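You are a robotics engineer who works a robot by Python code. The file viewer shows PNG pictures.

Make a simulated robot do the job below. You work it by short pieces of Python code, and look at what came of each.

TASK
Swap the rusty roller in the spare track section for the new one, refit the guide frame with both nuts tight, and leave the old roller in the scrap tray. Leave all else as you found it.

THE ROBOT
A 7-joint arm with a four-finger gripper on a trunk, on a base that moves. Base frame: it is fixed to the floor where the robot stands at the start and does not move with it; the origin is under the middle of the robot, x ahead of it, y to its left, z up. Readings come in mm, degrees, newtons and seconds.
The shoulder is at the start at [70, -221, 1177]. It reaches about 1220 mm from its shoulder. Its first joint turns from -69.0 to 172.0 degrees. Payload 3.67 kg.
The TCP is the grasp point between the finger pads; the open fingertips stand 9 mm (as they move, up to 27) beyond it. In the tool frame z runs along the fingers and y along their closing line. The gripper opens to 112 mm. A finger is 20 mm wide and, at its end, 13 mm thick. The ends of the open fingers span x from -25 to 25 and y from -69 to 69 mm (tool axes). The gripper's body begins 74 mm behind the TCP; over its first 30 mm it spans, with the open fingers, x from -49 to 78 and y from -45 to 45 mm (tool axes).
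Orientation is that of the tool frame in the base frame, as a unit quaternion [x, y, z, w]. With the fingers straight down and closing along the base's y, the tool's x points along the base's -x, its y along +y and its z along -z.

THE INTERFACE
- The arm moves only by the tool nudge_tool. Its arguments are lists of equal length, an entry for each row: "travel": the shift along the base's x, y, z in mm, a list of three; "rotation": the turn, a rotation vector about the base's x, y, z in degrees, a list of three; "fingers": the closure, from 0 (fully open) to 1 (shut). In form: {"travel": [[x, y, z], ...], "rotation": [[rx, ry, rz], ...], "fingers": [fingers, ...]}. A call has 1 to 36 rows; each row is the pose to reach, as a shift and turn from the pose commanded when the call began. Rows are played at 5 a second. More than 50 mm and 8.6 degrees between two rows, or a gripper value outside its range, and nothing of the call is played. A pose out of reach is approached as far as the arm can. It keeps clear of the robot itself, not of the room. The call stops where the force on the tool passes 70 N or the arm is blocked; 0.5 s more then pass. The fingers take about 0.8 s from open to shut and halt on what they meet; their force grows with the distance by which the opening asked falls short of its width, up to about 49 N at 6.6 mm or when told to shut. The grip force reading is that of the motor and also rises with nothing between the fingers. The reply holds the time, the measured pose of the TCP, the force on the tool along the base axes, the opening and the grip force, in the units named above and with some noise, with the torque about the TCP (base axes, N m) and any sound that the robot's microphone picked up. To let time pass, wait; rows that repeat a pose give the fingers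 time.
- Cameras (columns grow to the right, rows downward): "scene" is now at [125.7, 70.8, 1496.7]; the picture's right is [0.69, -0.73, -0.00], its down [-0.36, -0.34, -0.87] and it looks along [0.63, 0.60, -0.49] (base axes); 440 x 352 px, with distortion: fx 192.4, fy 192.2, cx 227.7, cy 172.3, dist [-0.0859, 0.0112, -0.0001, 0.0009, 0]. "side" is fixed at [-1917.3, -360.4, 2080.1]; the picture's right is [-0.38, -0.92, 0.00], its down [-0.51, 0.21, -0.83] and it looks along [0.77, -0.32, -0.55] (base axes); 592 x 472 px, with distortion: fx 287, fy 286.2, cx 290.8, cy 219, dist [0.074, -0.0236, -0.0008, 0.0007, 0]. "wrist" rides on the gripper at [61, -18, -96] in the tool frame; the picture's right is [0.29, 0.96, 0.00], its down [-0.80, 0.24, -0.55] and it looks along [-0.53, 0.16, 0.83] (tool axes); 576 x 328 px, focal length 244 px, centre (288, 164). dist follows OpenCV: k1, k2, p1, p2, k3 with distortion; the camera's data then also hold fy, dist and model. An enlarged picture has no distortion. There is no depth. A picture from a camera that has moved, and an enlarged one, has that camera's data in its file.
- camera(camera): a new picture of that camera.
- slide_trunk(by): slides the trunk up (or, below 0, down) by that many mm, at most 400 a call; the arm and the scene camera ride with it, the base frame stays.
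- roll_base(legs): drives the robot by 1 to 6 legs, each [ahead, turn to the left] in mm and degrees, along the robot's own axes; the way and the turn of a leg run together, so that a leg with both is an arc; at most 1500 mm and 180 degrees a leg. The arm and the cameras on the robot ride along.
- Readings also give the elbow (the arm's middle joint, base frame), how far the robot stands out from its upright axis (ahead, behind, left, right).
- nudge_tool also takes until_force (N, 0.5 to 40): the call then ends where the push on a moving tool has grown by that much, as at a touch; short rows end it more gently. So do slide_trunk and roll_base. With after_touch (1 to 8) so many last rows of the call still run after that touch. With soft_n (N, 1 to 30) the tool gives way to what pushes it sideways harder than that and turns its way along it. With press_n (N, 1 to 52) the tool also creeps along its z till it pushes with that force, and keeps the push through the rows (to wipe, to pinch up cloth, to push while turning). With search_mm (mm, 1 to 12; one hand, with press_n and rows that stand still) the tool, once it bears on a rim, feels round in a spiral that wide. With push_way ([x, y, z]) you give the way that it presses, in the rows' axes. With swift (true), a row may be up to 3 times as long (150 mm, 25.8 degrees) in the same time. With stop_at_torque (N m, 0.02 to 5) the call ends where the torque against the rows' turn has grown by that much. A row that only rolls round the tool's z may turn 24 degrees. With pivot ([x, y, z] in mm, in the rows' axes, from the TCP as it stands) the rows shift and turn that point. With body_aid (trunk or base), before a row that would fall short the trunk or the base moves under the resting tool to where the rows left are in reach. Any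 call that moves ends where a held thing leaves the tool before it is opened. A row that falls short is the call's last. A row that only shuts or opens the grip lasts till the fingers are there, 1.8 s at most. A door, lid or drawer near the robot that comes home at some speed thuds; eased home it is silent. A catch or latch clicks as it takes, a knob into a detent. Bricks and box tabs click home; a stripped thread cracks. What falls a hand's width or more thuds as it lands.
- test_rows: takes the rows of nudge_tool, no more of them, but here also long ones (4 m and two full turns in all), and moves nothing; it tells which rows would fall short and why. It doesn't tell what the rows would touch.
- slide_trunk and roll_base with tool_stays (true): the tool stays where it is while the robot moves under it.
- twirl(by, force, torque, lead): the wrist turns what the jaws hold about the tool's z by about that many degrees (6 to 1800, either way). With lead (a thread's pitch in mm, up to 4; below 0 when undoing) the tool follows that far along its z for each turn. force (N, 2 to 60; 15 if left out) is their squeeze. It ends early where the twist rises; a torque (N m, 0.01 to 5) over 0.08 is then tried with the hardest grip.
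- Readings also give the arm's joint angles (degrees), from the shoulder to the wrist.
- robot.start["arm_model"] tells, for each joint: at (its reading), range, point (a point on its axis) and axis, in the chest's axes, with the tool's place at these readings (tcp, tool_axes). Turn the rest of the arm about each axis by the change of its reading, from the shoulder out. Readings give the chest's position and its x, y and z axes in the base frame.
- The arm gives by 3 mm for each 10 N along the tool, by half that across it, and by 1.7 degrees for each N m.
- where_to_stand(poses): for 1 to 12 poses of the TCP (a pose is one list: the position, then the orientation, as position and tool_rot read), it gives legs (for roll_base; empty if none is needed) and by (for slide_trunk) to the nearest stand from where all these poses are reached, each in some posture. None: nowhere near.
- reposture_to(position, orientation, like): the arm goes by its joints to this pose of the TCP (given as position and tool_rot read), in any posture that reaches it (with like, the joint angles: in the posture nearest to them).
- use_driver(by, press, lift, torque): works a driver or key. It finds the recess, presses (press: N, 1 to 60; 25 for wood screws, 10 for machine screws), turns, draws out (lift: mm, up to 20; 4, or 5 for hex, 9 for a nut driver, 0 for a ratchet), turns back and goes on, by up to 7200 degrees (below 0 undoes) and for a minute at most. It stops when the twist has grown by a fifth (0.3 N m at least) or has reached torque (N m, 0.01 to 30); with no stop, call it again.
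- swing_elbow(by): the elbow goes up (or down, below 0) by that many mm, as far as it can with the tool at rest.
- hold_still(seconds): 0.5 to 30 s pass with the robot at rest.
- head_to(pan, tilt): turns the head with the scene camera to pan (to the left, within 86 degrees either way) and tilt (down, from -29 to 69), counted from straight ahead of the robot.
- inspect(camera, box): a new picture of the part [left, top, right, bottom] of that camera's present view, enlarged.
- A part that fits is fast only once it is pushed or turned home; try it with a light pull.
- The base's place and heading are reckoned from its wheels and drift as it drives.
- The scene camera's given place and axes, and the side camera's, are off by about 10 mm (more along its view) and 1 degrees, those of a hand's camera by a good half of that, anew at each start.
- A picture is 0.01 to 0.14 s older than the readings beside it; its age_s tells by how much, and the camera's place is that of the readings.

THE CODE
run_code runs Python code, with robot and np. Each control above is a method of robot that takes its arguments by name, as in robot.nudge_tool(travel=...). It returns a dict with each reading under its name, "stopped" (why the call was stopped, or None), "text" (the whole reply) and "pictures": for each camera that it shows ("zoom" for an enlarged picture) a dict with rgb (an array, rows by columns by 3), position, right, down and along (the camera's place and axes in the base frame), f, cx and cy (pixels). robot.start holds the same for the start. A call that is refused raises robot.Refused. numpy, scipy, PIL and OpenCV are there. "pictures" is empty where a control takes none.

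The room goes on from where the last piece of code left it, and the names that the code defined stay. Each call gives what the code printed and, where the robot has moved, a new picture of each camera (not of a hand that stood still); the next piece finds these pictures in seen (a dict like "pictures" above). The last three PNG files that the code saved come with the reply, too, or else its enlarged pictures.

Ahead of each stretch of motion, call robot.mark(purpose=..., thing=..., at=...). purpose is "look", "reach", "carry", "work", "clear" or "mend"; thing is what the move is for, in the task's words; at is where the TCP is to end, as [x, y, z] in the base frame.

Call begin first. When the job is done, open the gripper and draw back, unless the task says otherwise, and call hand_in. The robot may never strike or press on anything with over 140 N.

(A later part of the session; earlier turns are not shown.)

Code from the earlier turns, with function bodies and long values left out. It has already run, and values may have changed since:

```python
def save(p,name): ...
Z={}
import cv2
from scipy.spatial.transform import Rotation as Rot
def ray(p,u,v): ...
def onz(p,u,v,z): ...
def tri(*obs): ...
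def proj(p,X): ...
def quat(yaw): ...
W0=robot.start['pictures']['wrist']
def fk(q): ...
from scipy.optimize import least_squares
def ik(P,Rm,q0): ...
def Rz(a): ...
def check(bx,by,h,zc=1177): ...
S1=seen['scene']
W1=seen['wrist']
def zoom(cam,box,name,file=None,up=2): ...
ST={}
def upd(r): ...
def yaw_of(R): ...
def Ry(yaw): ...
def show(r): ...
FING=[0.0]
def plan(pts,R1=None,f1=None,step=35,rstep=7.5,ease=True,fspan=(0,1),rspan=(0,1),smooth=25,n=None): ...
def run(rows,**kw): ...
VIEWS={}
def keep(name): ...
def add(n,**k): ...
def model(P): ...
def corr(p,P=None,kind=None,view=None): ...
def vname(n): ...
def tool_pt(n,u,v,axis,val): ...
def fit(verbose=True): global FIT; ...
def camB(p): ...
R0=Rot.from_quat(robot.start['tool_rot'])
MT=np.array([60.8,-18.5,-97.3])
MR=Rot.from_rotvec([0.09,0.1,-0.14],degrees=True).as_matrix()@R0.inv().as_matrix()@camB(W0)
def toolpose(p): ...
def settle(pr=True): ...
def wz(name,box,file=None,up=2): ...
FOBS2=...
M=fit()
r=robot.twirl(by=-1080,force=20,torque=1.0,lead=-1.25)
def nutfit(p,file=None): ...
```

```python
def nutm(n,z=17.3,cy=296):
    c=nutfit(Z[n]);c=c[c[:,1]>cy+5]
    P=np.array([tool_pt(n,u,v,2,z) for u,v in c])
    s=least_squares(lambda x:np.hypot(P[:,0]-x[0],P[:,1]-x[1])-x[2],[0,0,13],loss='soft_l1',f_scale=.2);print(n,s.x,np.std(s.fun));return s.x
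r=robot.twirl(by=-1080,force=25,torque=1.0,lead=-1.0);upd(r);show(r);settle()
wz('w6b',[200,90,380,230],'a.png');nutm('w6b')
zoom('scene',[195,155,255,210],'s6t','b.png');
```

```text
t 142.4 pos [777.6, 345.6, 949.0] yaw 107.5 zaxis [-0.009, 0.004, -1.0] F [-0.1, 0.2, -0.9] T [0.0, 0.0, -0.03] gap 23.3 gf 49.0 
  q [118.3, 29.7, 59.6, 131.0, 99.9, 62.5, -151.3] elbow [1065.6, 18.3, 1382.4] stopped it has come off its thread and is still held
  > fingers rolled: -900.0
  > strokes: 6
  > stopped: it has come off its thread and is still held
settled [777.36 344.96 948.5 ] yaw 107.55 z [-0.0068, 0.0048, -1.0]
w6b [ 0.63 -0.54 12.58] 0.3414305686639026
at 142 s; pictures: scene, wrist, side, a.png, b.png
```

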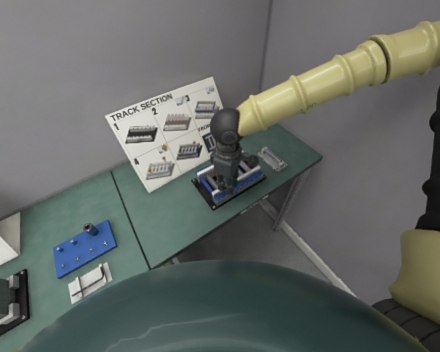

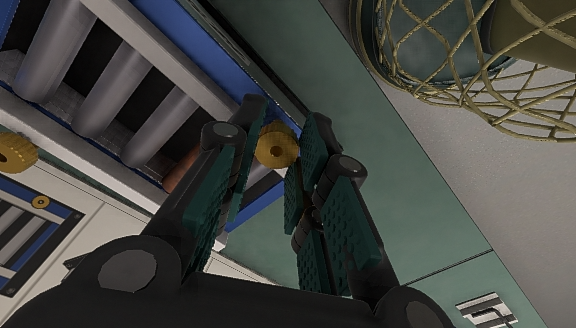

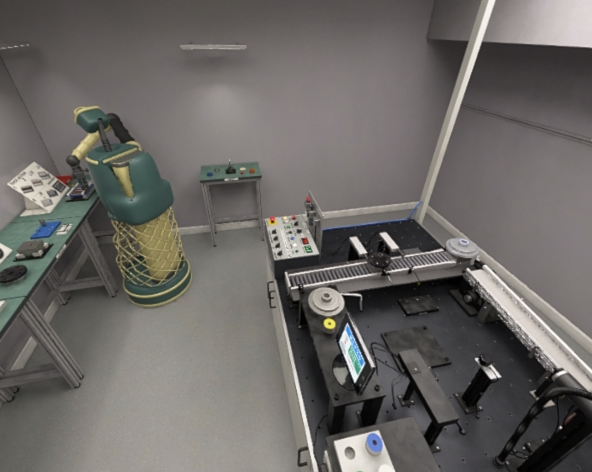

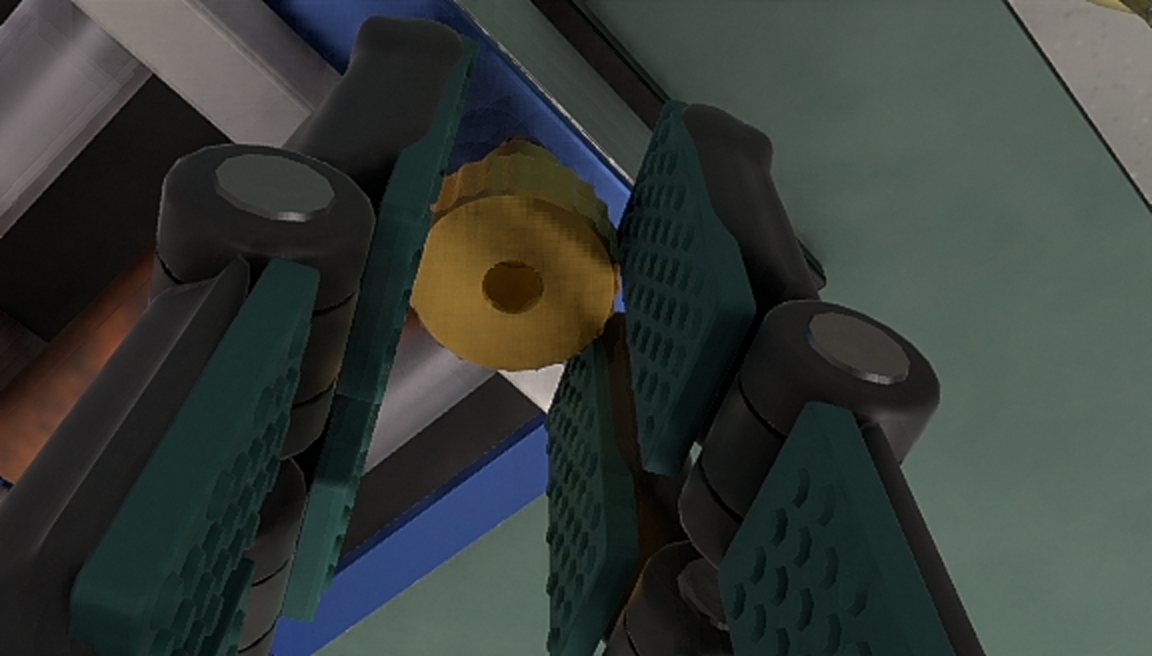

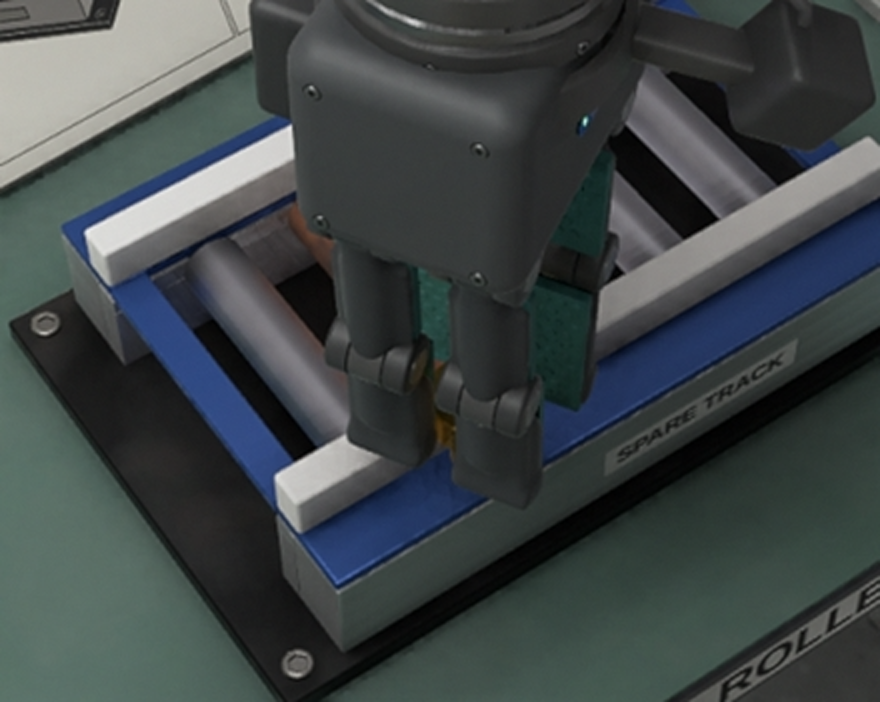

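```python
FING[0]=1.0
TH=FIT['th'];C0=np.array([FIT['cx'],FIT['cy'],0])
def Wd(u,v,z): return Rz(TH)@np.array([u,v,z],float)+C0
def Lc(P): return Rz(-TH)@(np.array(P)-C0)
cs=corr(S1,kind='s');c1=corr(W1,kind='w');c2=corr(VIEWS['v2'],kind='w');c6=corr(seen['wrist'],kind='w')
X,e=tri((cs,151,268),(c6,493,250));print('seam front',Lc(X),e)
X,e=tri((cs,149,193),(c1,410,90));print('card L',Lc(X),e)
X,e=tri((corr(Z['s1n'],kind='s'),188,425),(c1,163,167));print('card R',Lc(X),e)
zbn=850
print('edge',[Lc(onz(corr(Z['s1t'],kind='s'),*q,zbn)) for q in [(520,698),(880,462)]],[Lc(onz(c2,*q,zbn)) for q in [(210,2),(184,270)]])
sn=corr(Z['s1n'],kind='s')
print('tray',[Lc(onz(sn,*q,zbn)) for q in [(190,352),(424,240),(280,137)]],'rim',[Lc(onz(sn,*q,zbn+45)) for q in [(188,297),(433,184),(285,80)]])
print('bench right',[Lc(onz(sn,*q,zbn)) for q in [(370,80),(880,440)]], Lc(onz(cs,323,158,zbn)))
print('wall foot',[Lc(onz(cs,*q,0)) for q in [(278,225),(320,272),(350,305)]])
print('elbow',Lc(ST['r']['elbow']))
zoom('scene',[130,170,260,285],'s6l','a.png');
```

```text
seam front [-378.71 -134.12  850.83] [0.8, 0.8]
card L [-284.91  123.22  849.69] [0.8, 0.8]
card R [134.58 142.23 855.99] [0.2, 0.2]
edge [array([ -56.73, -136.77,  850.  ]), array([ 109.29, -136.85,  850.  ])] [array([-102.28, -132.07,  850.  ]), array([ 362.02, -129.95,  850.  ])]
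tray [array([173.15, 191.99, 850.  ]), array([336.58, 193.28, 850.  ]), array([333.19, 317.71, 850.  ])] rim [array([164.32, 184.02, 895.  ]), array([327.61, 184.87, 895.  ]), array([325.58, 308.57, 895.  ])]
bench right [array([416.36, 333.42, 850.  ]), array([413.82, -60.27, 850.  ])] [ 405.71 -141.44  850.  ]
wall foot [array([432.45, -75.89,   0.  ]), array([ 424.63, -513.33,    0.  ]), array([ 422.73, -773.15,    0.  ])]
elbow [ 297.79 -322.39 1382.4 ]
at 142 s; pictures: a.png
```

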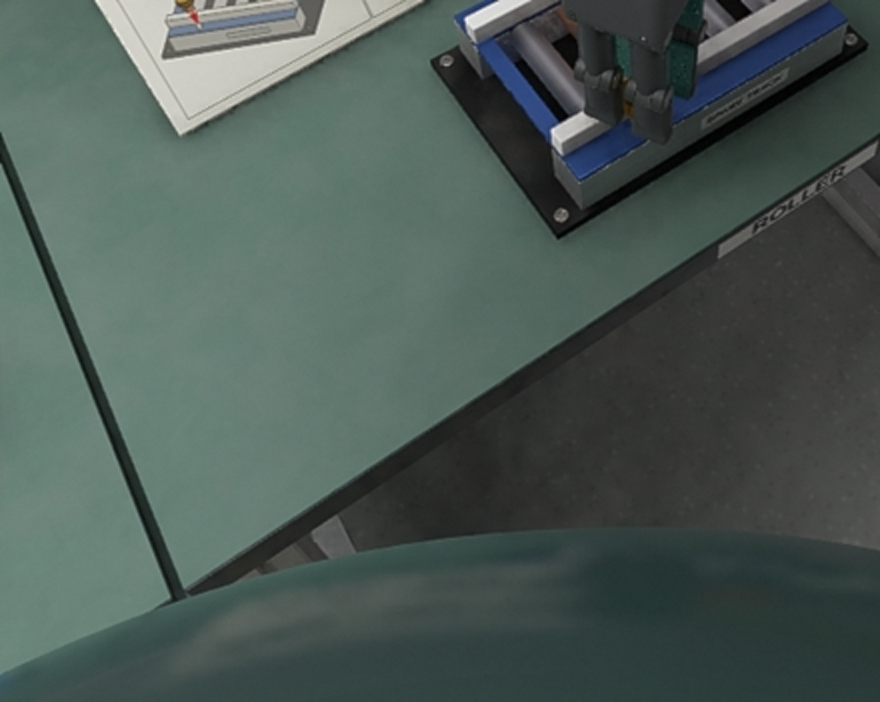

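```python
NA=Wd(-168,-80,0)
p=ST['p']
rows=plan([p+[0,0,32],[NA[0],NA[1],p[2]+32],[NA[0],NA[1],907]],Ry(35),step=22,rspan=(0.15,0.9),smooth=18)
print(len(rows['travel']),robot.test_rows(**rows)['text'])
robot.mark(purpose='carry',thing='near nut',at=[NA[0],NA[1],897.5])
r=run(rows);settle()
wz('w7b',[200,90,380,230],'a.png');nutm('w7b')
zoom('scene',[195,155,255,210],'s7t','b.png');
```

```text
17 every row is in reach
t 146.0 pos [664.9, 356.9, 906.1] yaw 35.2 zaxis [0.001, 0.003, -1.0] F [-0.2, -0.5, -0.6] T [-0.01, 0.01, 0.01] gap 23.3 gf 49.2 
  q [122.1, 11.4, 55.3, 132.9, 98.4, 49.9, -62.5] elbow [977.3, 152.8, 1434.8] stopped None
  > joints allow a turn about the tool's z of: [250.0, -110.0]
settled [664.36 358.41 906.36] yaw 35.07 z [0.0024, 0.0013, -1.0]
w7b [-1.7  -0.58 10.36] 0.5509627600524378
at 146 s; pictures: scene, wrist, side, a.png, b.png
```

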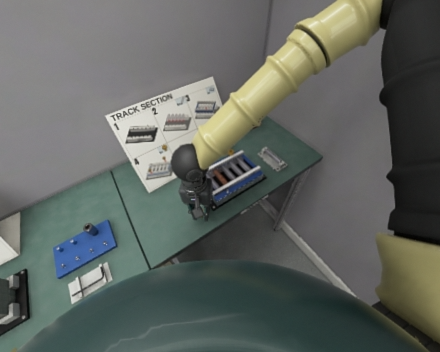

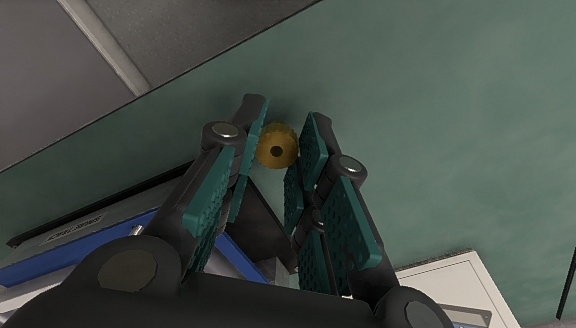

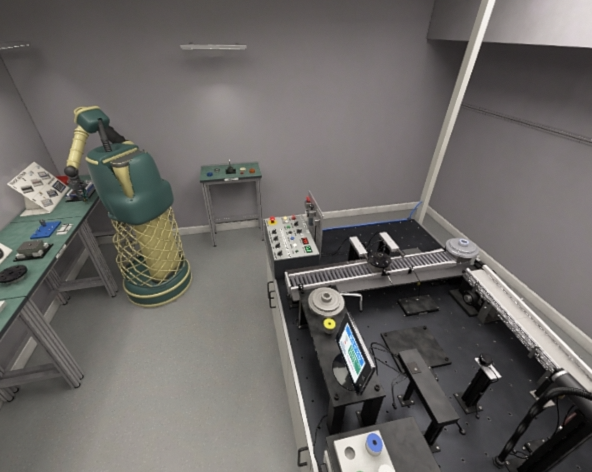

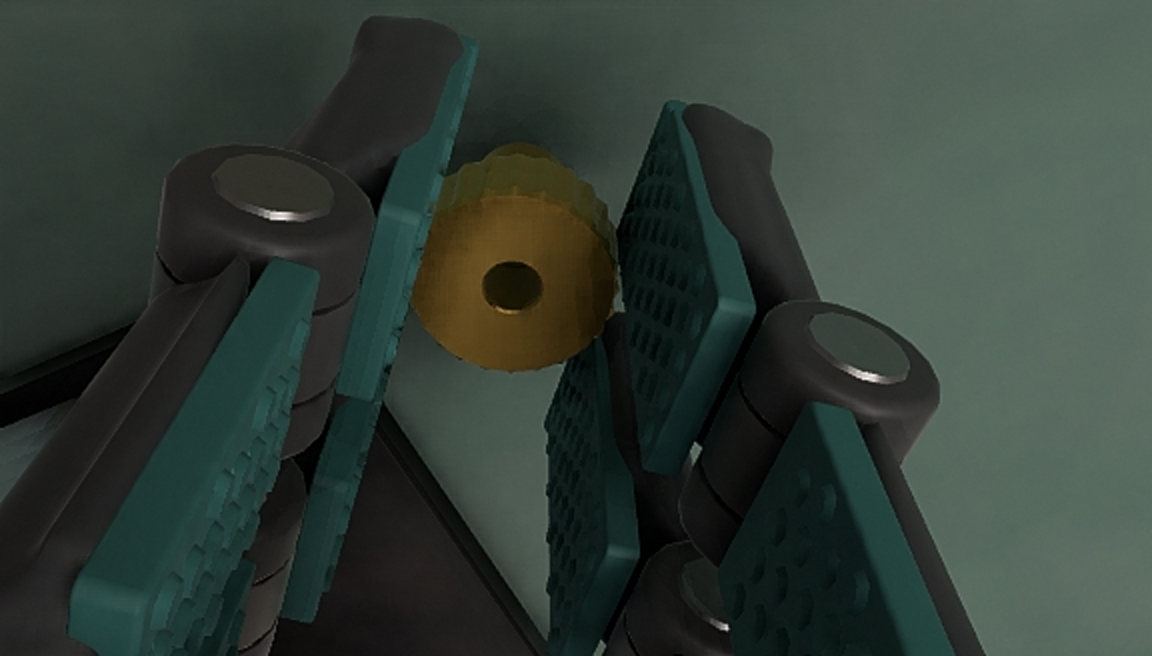

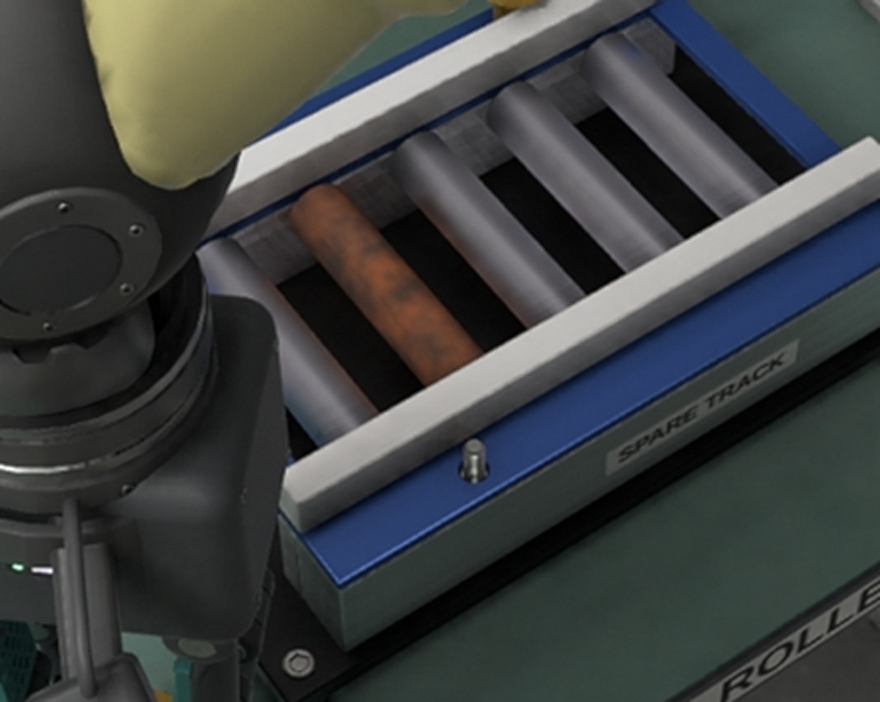

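```python
r=run(plan([ST['p']+[0,0,-15]],n=10,ease=False),until_force=2.5);settle()
r=robot.hold_still(seconds=0.5);show(r)
```

```text
t 148.6 pos [665.6, 357.0, 896.0] yaw 35.2 zaxis [0.001, 0.003, -1.0] F [0.1, 0.4, 1.2] T [0.01, 0.02, -0.02] gap 23.3 gf 48.6 
  q [121.3, 10.9, 54.4, 132.7, 96.8, 49.2, -61.7] elbow [973.3, 161.1, 1425.0] stopped stopped in row 10: the force on the tool changed by as much as was asked; the commanded pose now lies on the row's line, as far along as the tool got
  > joints allow a turn about the tool's z of: [260.0, -110.0]
  > stopped in row 10: the force on the tool changed by as much as was asked; the commanded pose now lies on the row's line, as far along as the tool got
settled [665.26 357.84 895.69] yaw 35.06 z [0.0002, 0.0017, -1.0]
t 149.1 pos [665.6, 357.0, 896.0] yaw 35.2 zaxis [0.001, 0.003, -1.0] F [0.6, 0.2, 0.5] T [0.02, 0.03, -0.01] gap 23.3 gf 48.9 
  q [121.3, 10.9, 54.4, 132.7, 96.8, 49.2, -61.7] elbow [973.3, 161.1, 1425.0] stopped None
  > mean force: [-0.63, 0.29, 1.04]
at 149 s; pictures: scene, wrist, side
```

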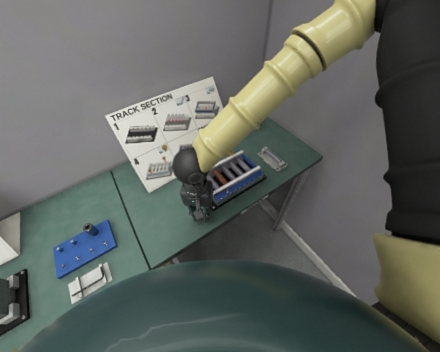

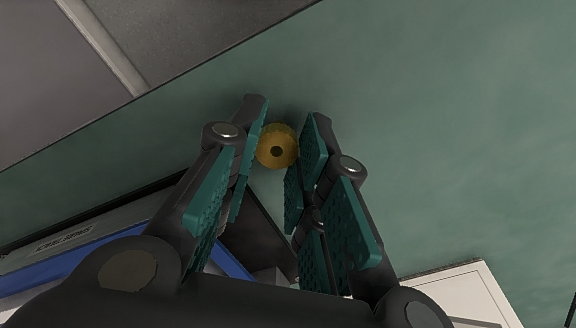

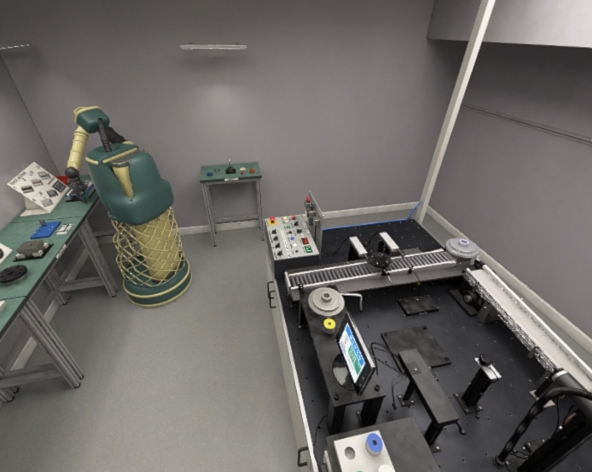

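```python
NA_grip=(ST['p'].copy(),yaw_of(ST['R']))
def still(f,n=1): return dict(travel=[[0,0,0]]*n,rotation=[[0,0,0]]*n,fingers=[f]*n)
robot.mark(purpose='clear',thing='near nut',at=(ST['p']+[0,0,40]).tolist())
r=run(still(0.65))
p=ST['p'];nf=M['nutF']
robot.mark(purpose='reach',thing='far nut',at=[nf[0],nf[1],965])
rows=plan([[p[0],p[1],985],[nf[0],nf[1],995],[nf[0],nf[1],965]],Ry(-50),step=32,rspan=(0.12,0.92),smooth=35)
print(len(rows['travel']),robot.test_rows(**rows)['text'])
r=run(rows);settle()
wz('w8a',[180,0,420,160],'a.png')
wz('w8b',[200,60,380,200],'b.png')
zoom('scene',[170,150,250,230],'s8t','c.png');
```

```text
t 149.6 pos [664.6, 356.3, 895.0] yaw 35.2 zaxis [0.001, 0.003, -1.0] F [0.5, -0.4, -0.5] T [-0.01, 0.01, 0.01] gap 39.1 gf 0.0 
  q [121.3, 10.7, 54.5, 132.7, 96.8, 49.2, -61.6] elbow [976.1, 159.6, 1427.2] stopped None
  > mean force: [-0.08, 0.11, 0.56]
  > joints allow a turn about the tool's z of: [260.0, -110.0]
19 every row is in reach
t 153.9 pos [914.6, 452.5, 966.2] yaw -50.1 zaxis [-0.006, 0.001, -1.0] F [-1.0, 0.4, 0.4] T [0.05, -0.01, -0.01] gap 39.1 gf 0.1 
  q [127.2, 20.7, 44.0, 109.2, 119.4, 53.9, -21.7] elbow [1011.5, 62.8, 1452.6] stopped None
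  > joints allow a turn about the tool's z of: [220.0, -160.0]
settled [912.74 453.63 966.19] yaw -50.15 z [-0.0044, -0.0005, -1.0]
at 154 s; pictures: scene, wrist, side, a.png, b.png, c.png
```

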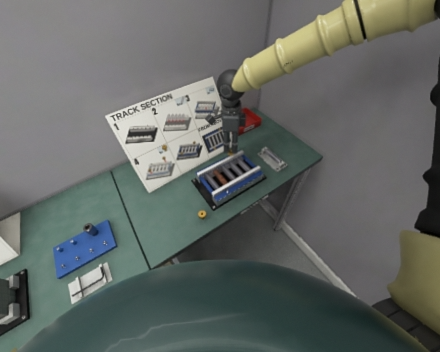

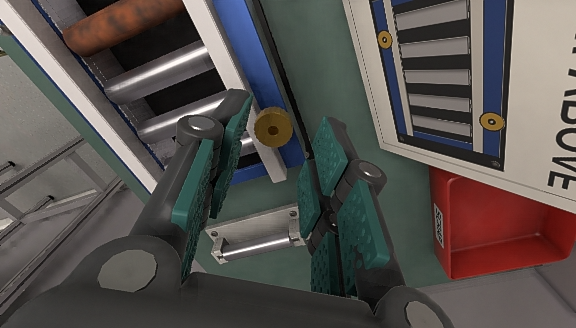

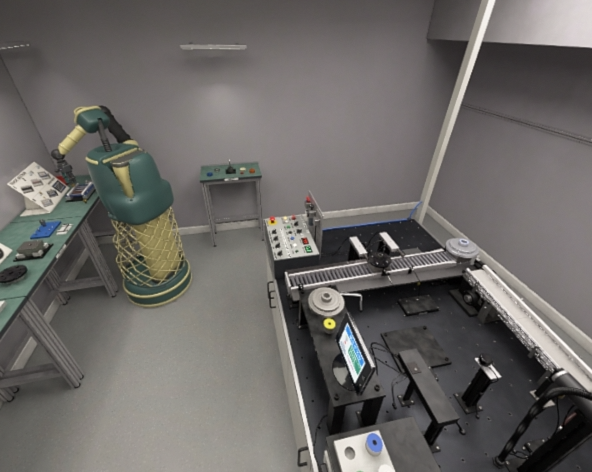

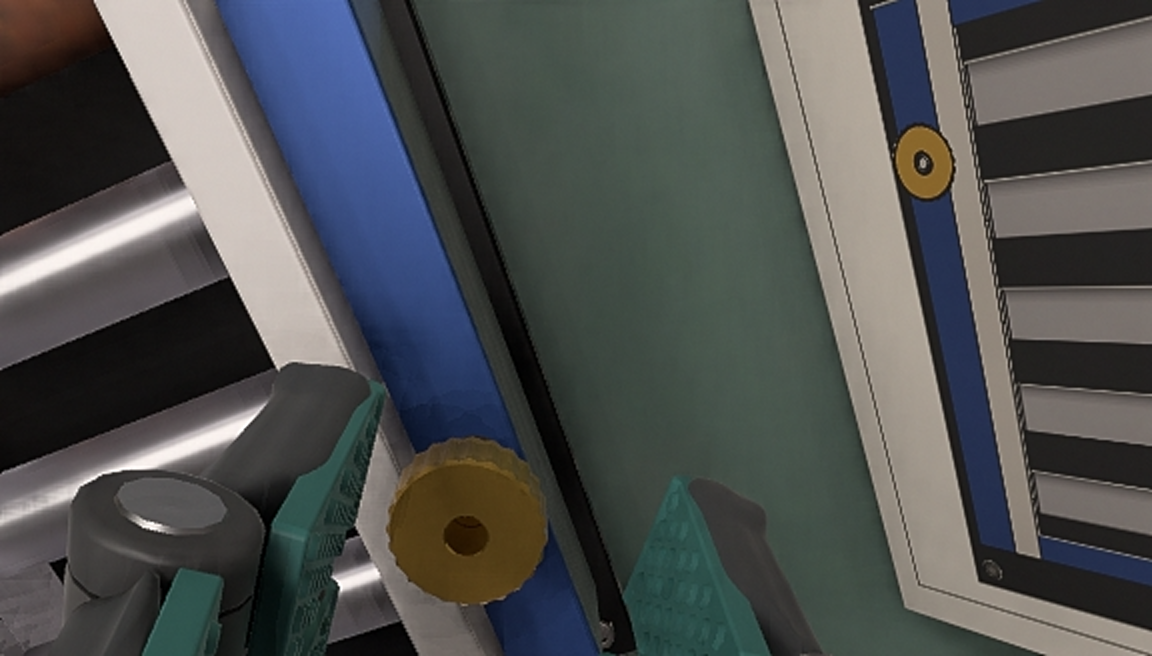

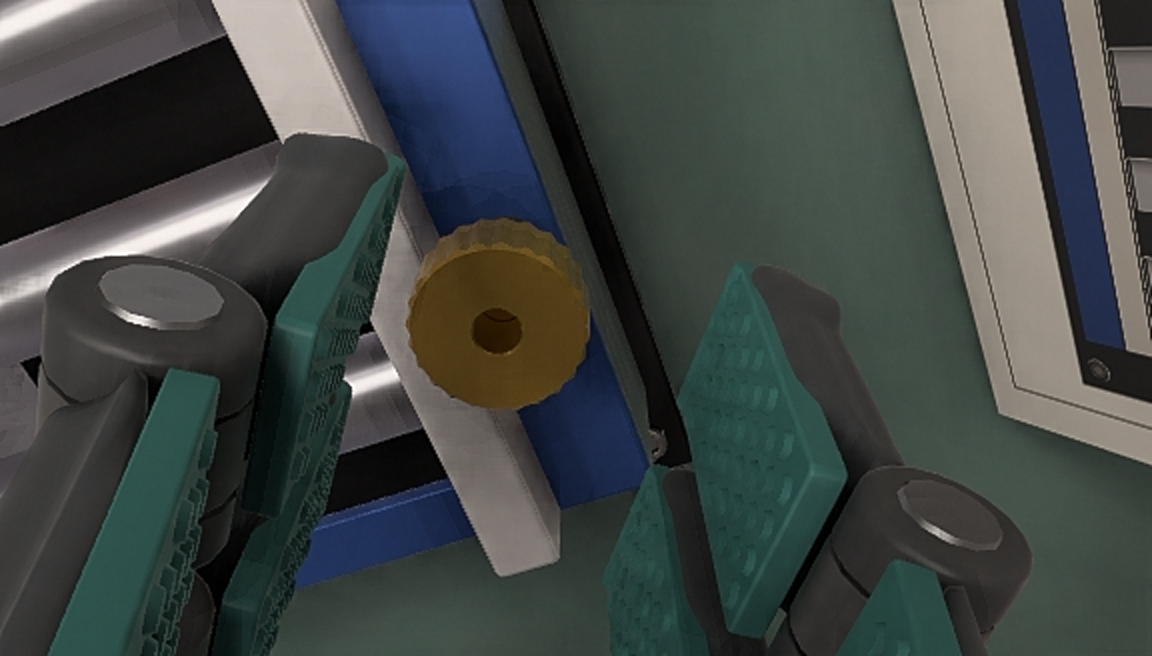

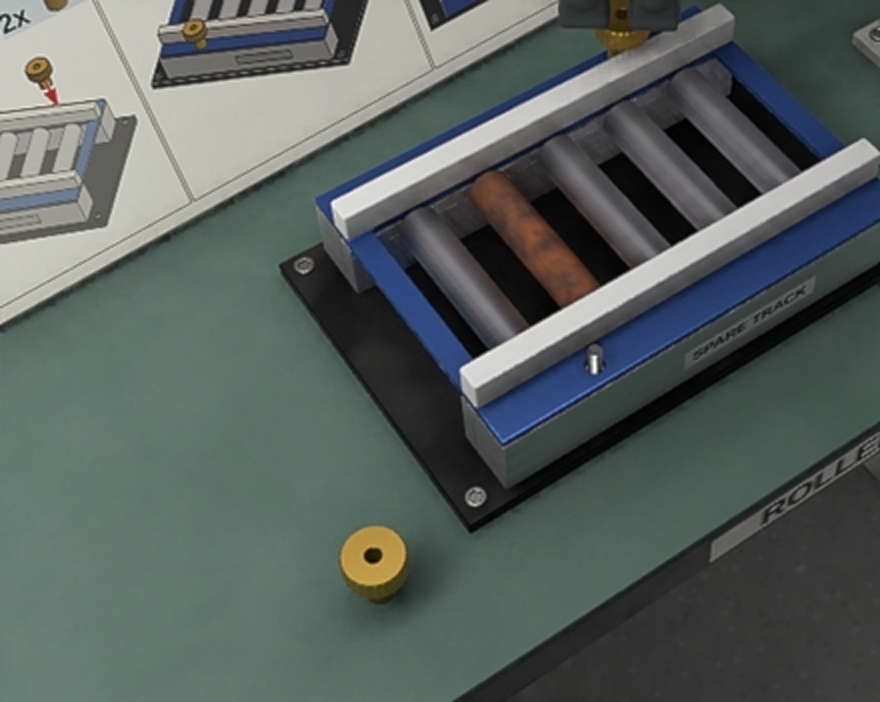

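```python
print('held nut',tool_pt('w7b',513,287,0,0),tool_pt('w7b',513,287,2,18))
add('w8a',nutF=(466,535));add('w8b',nutF=(497,331),rF_Ri=(499,577),rF_Ro=(560,559))
wz('w8c',[170,170,350,290],'b.png')
M=fit();print(M['nutN'],M['nutF'])
X=onz(corr(Z['w8b']),497,331,M['nutF'][2]);print(X,ST['R'].inv().apply(X-ST['p']))
```

```text
held nut [ 0.    0.   17.66] [-0.2   0.04 18.  ]
cx=844.33±0.6, cy=398.27±0.4, th=-12.55±0.2, zb=892.73±1.4, L=103.48±0.4, W=74.37±0.3, rL=103.55±0.3, ri=45.38±0.2, ro=56.59±0.2, rh=15.84±0.3, nu=53.96±0.2, nv=65.83±0.2, nh=29.24±0.4, su=115.95±0.4, sv=70.86±0.3, sh=-33.70±0.7, pu=123.93±0.5, pv=79.12±0.4, ph=-35.87±1.0, hx=1044.24±1.7, hy=332.78±1.0, hth=-12.79±0.5, hz=858.90±1.8, hu=21.39±0.6, hv=52.86±0.4, fxo=24.72±0.3, fxi=4.87±0.3, fy=56.45±0.3, fz=8.68±0.8, wt0=6.38±0.4, wr0=0.16±0.1, wt1=-3.22±0.5, wr1=0.16±0.2, wt2=-6.81±1.2, wr2=-0.76±0.2, st0=3.63±2.9, sr0=-0.47±0.2, st1=7.24±2.9, sr1=-0.89±0.3, st2=12.48±2.4, sr2=-0.89±0.2, fz2=26.24±0.8
rms 0.47535174124518875
('w2a', 'rN_Li', 436, 159) [-0.47  1.96]
('w4b', (-1, 'i', -1), 38.2, 356, 231) [-0.02  2.56]
[777.36 345.74 921.97] [911.3  450.81 921.97]
[910.72 450.79 921.97] [-0.99 -3.2  44.23]
at 154 s; pictures: b.png
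```

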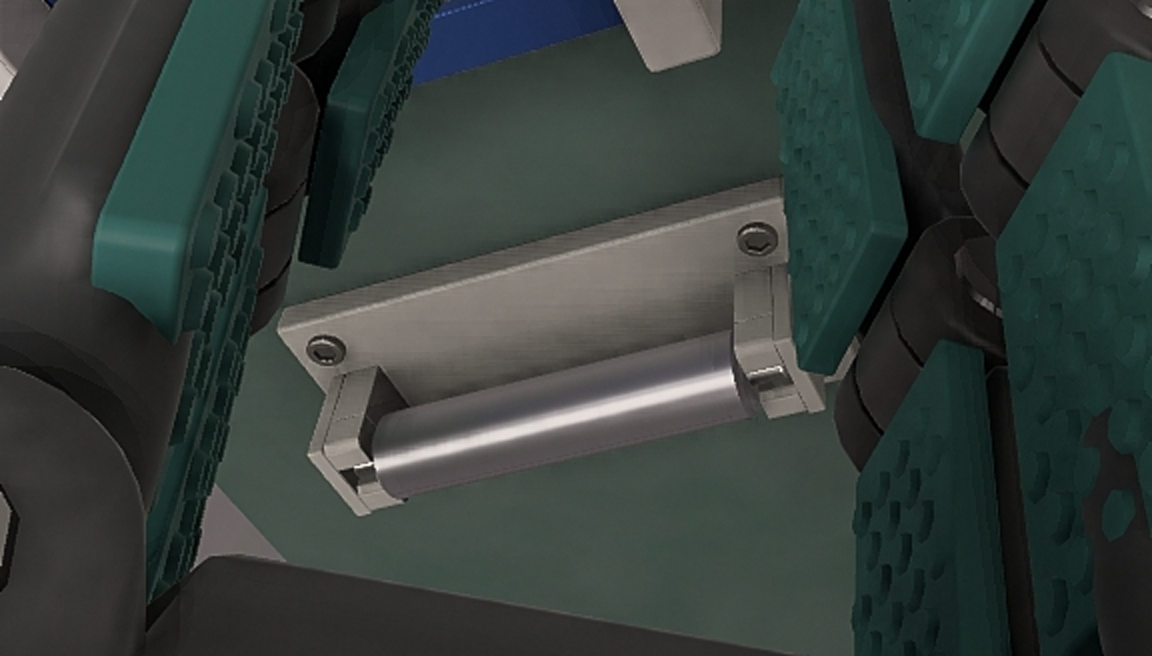

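```python
tgt=np.array([911.1,450.8,938.2])
robot.mark(purpose='reach',thing='far nut',at=tgt.tolist())
r=run(plan([tgt],Ry(-50),step=10),until_force=8);settle()
wz('w9b',[200,90,380,230],'a.png');nutm('w9b')
```

```text
t 155.5 pos [913.1, 449.1, 937.1] yaw -50.2 zaxis [-0.001, 0.003, -1.0] F [1.1, 0.3, 1.2] T [-0.06, 0.02, 0.03] gap 39.1 gf 0.0 
  q [125.5, 20.1, 42.7, 109.8, 116.9, 51.4, -20.1] elbow [1014.4, 73.4, 1442.0] stopped None
  > joints allow a turn about the tool's z of: [220.0, -160.0]
settled [913.36 450.06 935.71] yaw -50.06 z [-0.0016, 0.003, -1.0]
w9b [ 0.17 -0.54 12.46] 0.07567017589727974
at 156 s; pictures: scene, wrist, side, a.png
```

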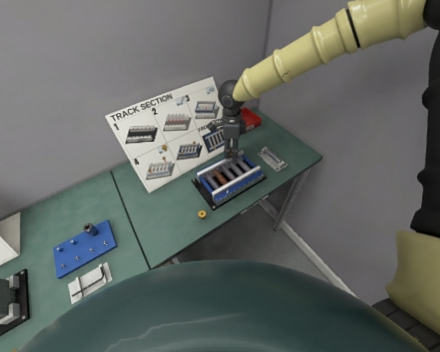

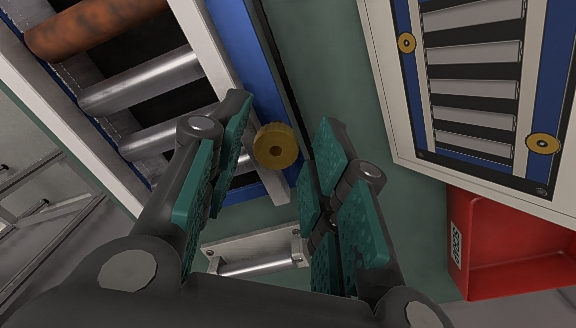

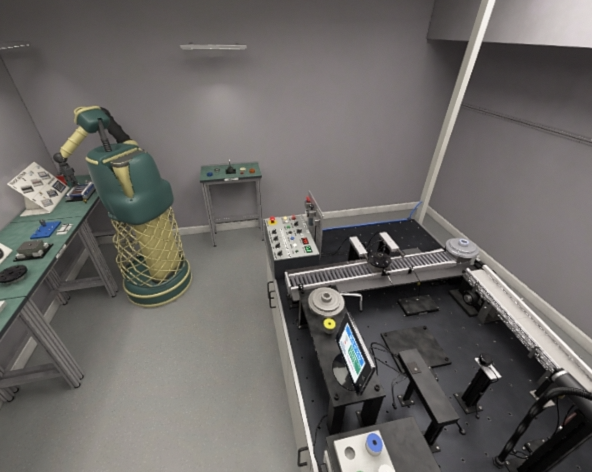

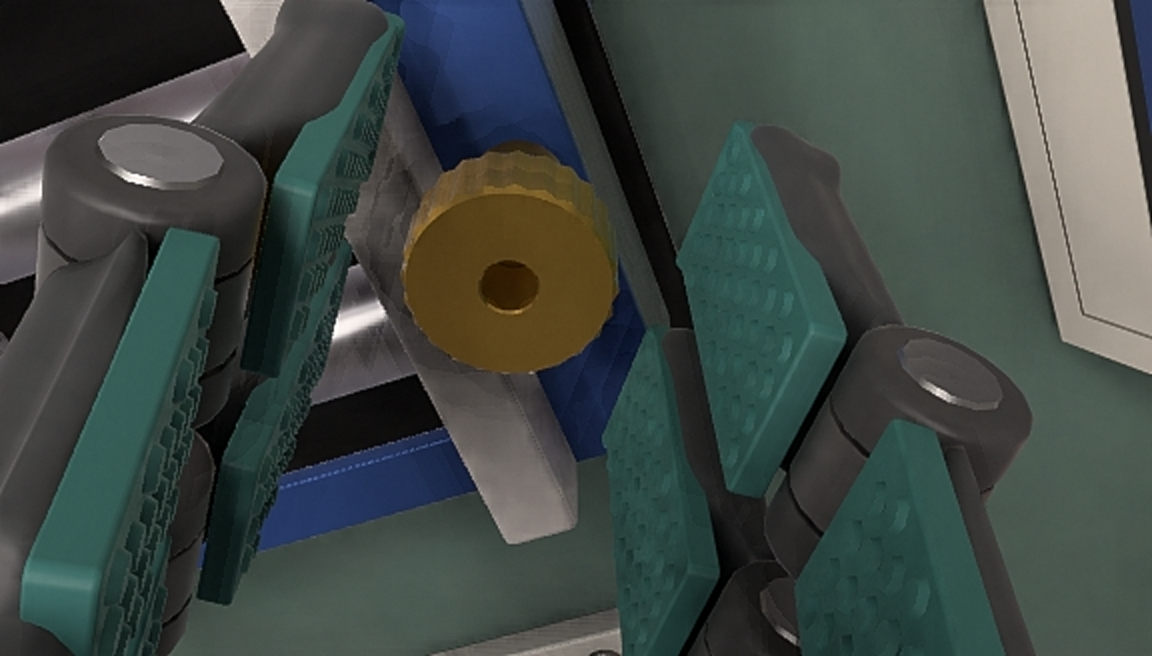

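```python
robot.mark(purpose='work',thing='far nut',at=[912,450.5,948])
r=robot.twirl(by=-1800,force=25,torque=1.0,lead=-1.0);upd(r);show(r);settle();print(Lc(r['elbow']))
wz('w10b',[200,90,380,230],'a.png');nutm('w10b')
```

```text
t 223.5 pos [913.7, 450.6, 940.7] yaw 90.3 zaxis [-0.014, -0.003, -1.0] F [0.3, 0.1, -1.1] T [0.0, -0.04, -0.03] gap 34.8 gf 0.0 
  q [110.0, 30.8, 63.6, 109.4, 102.6, 69.7, -154.2] elbow [1084.9, 30.9, 1322.4] stopped None
  > mean force: [-0.27, 0.17, 0.12]
  > fingers rolled: -1040.0
  > strokes: 7
settled [912.49 450.05 939.54] yaw 90.39 z [-0.0144, -0.0023, -0.9999]
[ 313.84 -305.85 1322.4 ]
w10b [-1.2   0.56 12.54] 0.09714343450628861
at 224 s; pictures: scene, wrist, side, a.png
```

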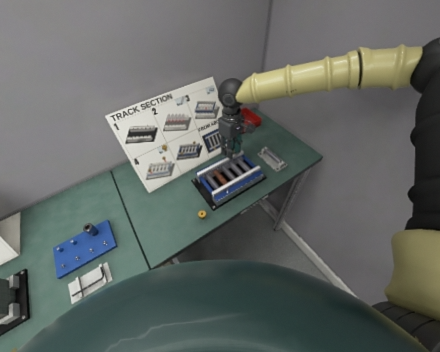

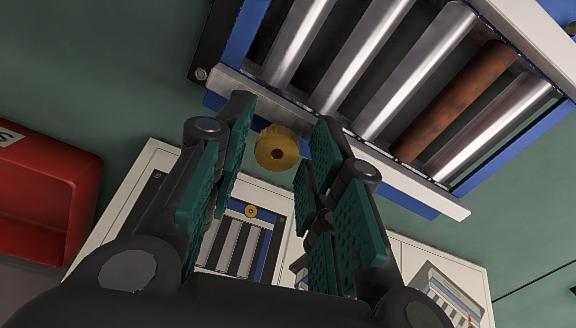

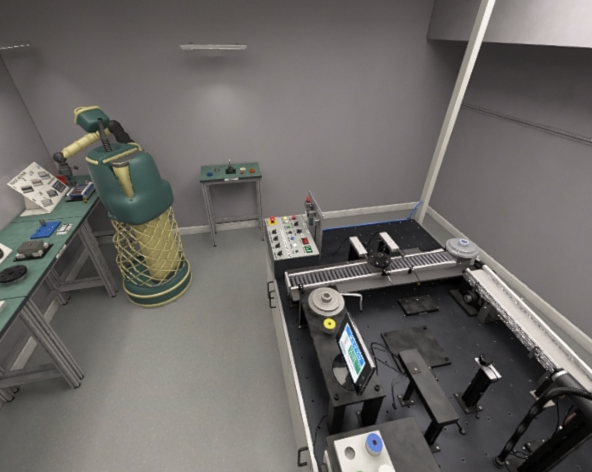

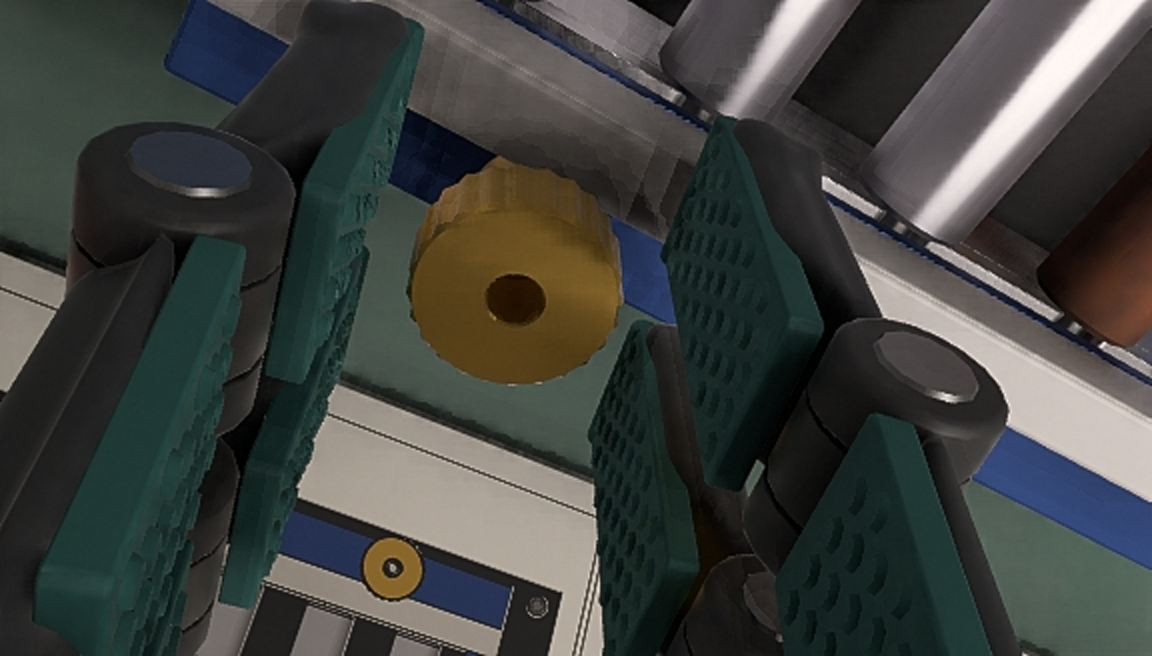

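```python
r=robot.twirl(by=-1200,force=25,torque=1.0,lead=-1.0);upd(r);show(r);settle();print(Lc(r['elbow']))
wz('w11b',[200,90,380,230],'a.png');nutm('w11b')
```

```text
t 263.0 pos [912.7, 450.4, 948.5] yaw 91.1 zaxis [-0.006, -0.009, -1.0] F [-0.3, 1.0, -0.8] T [0.03, 0.01, -0.01] gap 22.8 gf 48.7 
  q [109.9, 31.0, 64.7, 109.4, 102.3, 71.3, -154.6] elbow [1086.5, 30.5, 1319.2] stopped it has come off its thread and is still held
  > fingers rolled: -540.0
  > strokes: 4
  > stopped: it has come off its thread and is still held
settled [911.34 450.47 948.21] yaw 91.11 z [-0.0039, -0.0077, -1.0]
[ 315.49 -305.89 1319.2 ]
w11b [-0.49  0.02 12.27] 0.11180597433228977
at 263 s; pictures: scene, wrist, side, a.png
```

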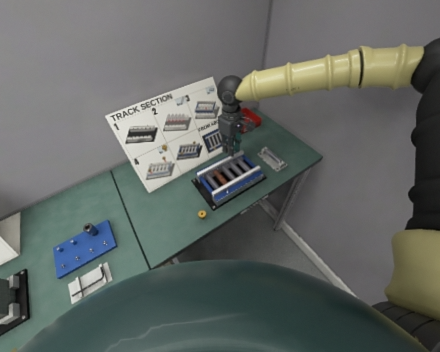

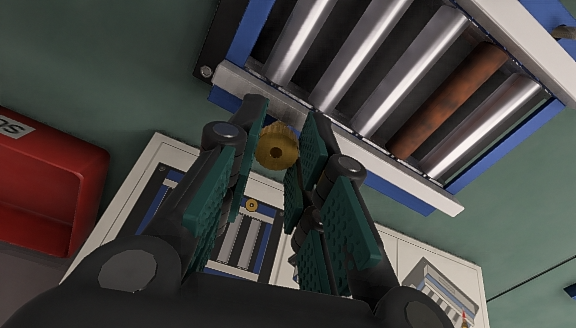

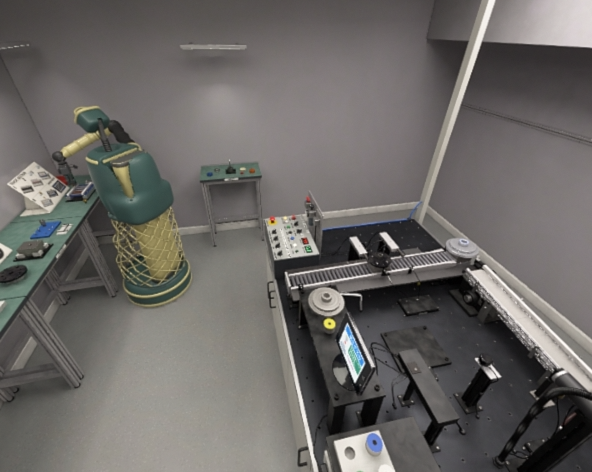

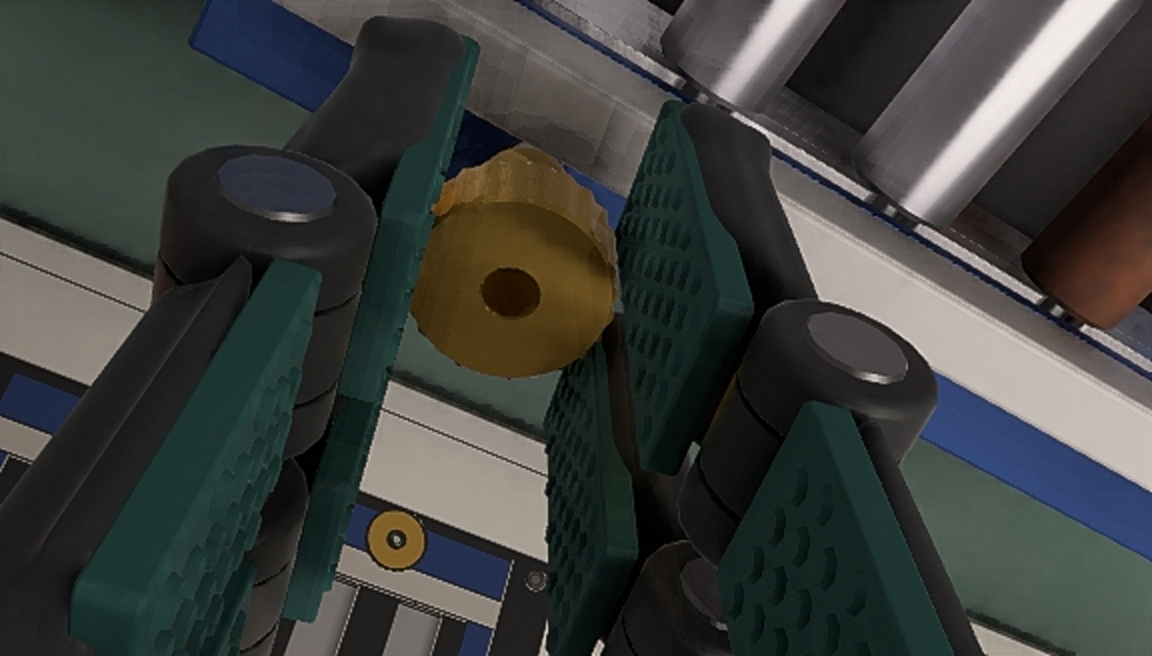

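```python
FING[0]=1.0
NB=Wd(-232,-80,0)
p=ST['p']
rows=plan([p+[0,0,36],[NB[0],NB[1],p[2]+36],[NB[0],NB[1],904]],Ry(30),step=30,rspan=(0.1,0.88),smooth=20)
print(len(rows['travel']),robot.test_rows(**rows)['text'])
robot.mark(purpose='carry',thing='far nut',at=[NB[0],NB[1],896])
r=run(rows);settle()
r=run(plan([ST['p']+[0,0,-14]],n=10,ease=False),until_force=2.5);settle()
wz('w12b',[200,90,380,230],'a.png');
```

```text
19 every row is in reach
t 267.2 pos [602.4, 371.8, 904.8] yaw 29.8 zaxis [0.002, -0.001, -1.0] F [0.3, 0.2, -0.2] T [-0.04, 0.01, -0.01] gap 22.8 gf 48.9 
  q [117.3, 6.3, 62.0, 131.3, 96.9, 54.7, -50.0] elbow [957.3, 202.9, 1399.9] stopped None
  > joints allow a turn about the tool's z of: [240.0, -120.0]
settled [601.65 372.08 903.54] yaw 29.89 z [0.0036, -0.0047, -1.0]
t 269.6 pos [603.2, 372.9, 894.7] yaw 29.8 zaxis [0.002, -0.001, -1.0] F [-0.8, -0.6, 0.4] T [0.02, 0.02, -0.04] gap 22.8 gf 49.0 
  q [116.6, 6.0, 61.2, 131.1, 95.8, 54.2, -49.5] elbow [957.4, 206.7, 1393.6] stopped stopped in row 9: the force on the tool changed by as much as was asked; the commanded pose now lies on the row's line, as far along as the tool got
  > joints allow a turn about the tool's z of: [240.0, -120.0]
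  > stopped in row 9: the force on the tool changed by as much as was asked; the commanded pose now lies on the row's line, as far along as the tool got
settled [602.43 372.62 894.1 ] yaw 29.85 z [0.002, -0.0019, -1.0]
at 270 s; pictures: scene, wrist, side, a.png
```

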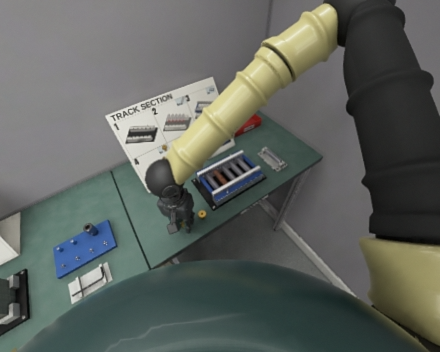

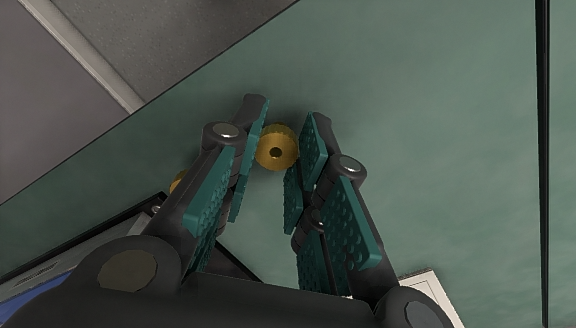

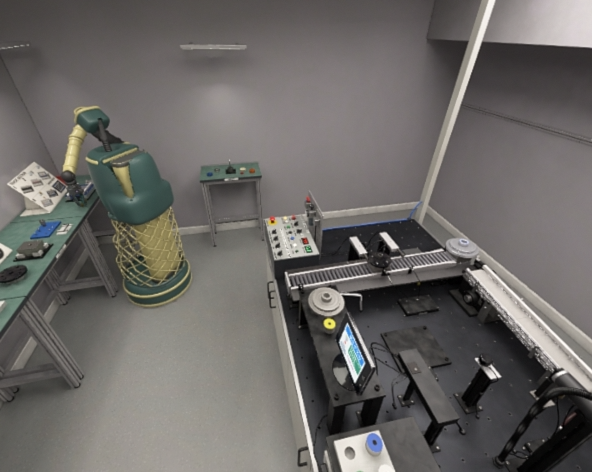

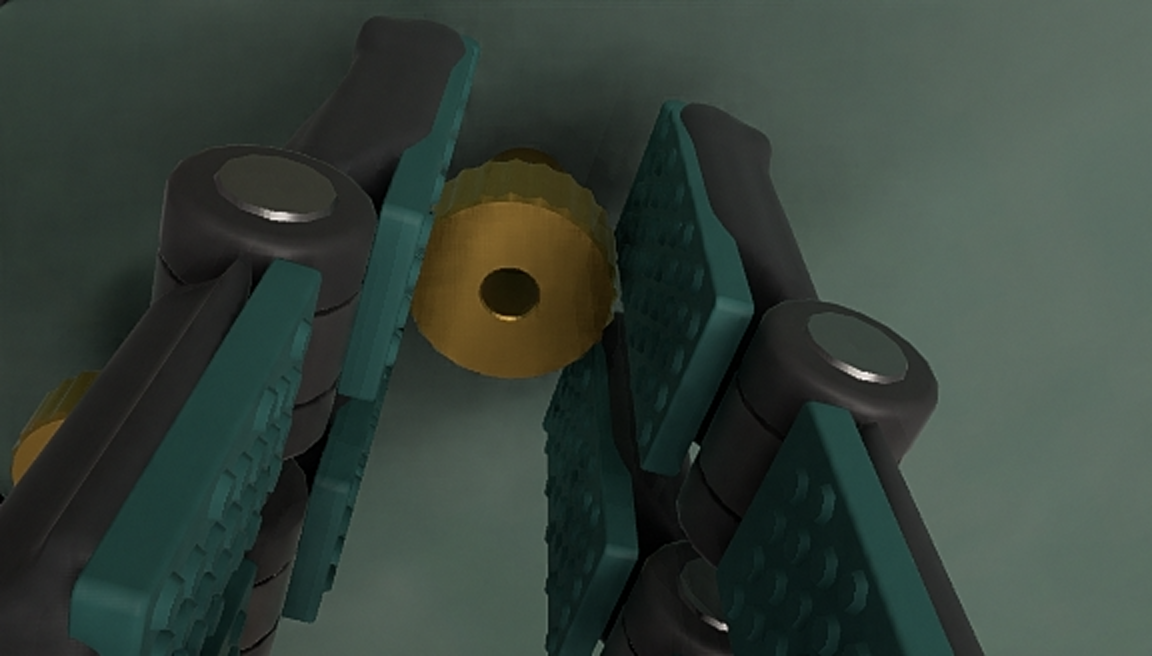

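```python
NB_grip=(ST['p'].copy(),yaw_of(ST['R']))
TH=FIT['th'];C0=np.array([FIT['cx'],FIT['cy'],0])
def cam(n): return corr(Z[n],kind=n[0],view=vname(n))
def linedist(n,u,v,u0,z0):
    o,d=ray(cam(n),u,v);o=Lc(o);d=Rz(-TH)@d
    nn=np.cross(d,[0,1,0]);nn/=np.linalg.norm(nn);return abs(nn@(np.array([u0,0,z0])-o))
E={0:[('w2a',420,284),('w2a',800,401),('w2a',392,387),('w2a',760,496),('w1t',780,33),('w1t',889,345),('w1t',712,55),('w1t',826,360),('w3a',600,352),('w3a',975,474),('w3a',560,452),('w3a',935,563)],
   1:[('w2a',365,463),('w2a',725,569),('w2a',340,548),('w2a',700,649),('w1t',654,78),('w1t',779,385),('w1t',587,97),('w1t',718,398),('s1t',300,263),('s1t',409,385),('s1t',260,285),('s1t',365,412)],
   2:[('w1t',530,120),('w1t',670,412),('w1t',463,137),('w1t',611,433),('w2b',455,40),('w2b',780,121),('s1t',385,220),('s1t',492,340),('s1t',346,248)],
   4:[('w2b',405,200),('w2b',690,269),('w2b',388,267),('w2b',678,333),('w1t',305,200),('w1t',233,220),('s1t',537,142),('s1t',645,253),('s1t',498,165)]}
def f(x): return [linedist(n,u,v,x[0]+(i-2)*x[1],x[2])-x[3] for i in E for n,u,v in E[i]]
s=least_squares(f,[0,36,885,10],loss='soft_l1',f_scale=.5);print(s.x,np.round(s.fun,1),'zb',FIT['zb'])
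ROL=s.x
print('ends',Lc(onz(cam('w1t'),620,80,ROL[2]+ROL[3])),Lc(onz(cam('w1t'),748,408,ROL[2]+ROL[3])))
zoom('scene',[200,145,268,205],'s12t','a.png');
```

```text
[ -0.77  35.68 887.88   9.07] [ 0.5  1.3  0.7  0.1 -0.  -0.   0.1  0.8  0.5 -0.1  0.2 -0.   0.1  0.1
 -0.2 -0.3  0.2 -0.3 -0.5  0.4 -0.9 -0.3 -0.7  0.1 -0.3 -0.1 -0.3  0.5
  0.7 -0.2  0.9 -0.3 -1.1  0.2 -0.1 -0.1 -0.2  0.7 -0.2  0.8 -0.8 -1.9] zb 892.7289029533727
ends [-40.41 -43.   896.95] [-36.93  42.42 896.95]
at 270 s; pictures: a.png
```

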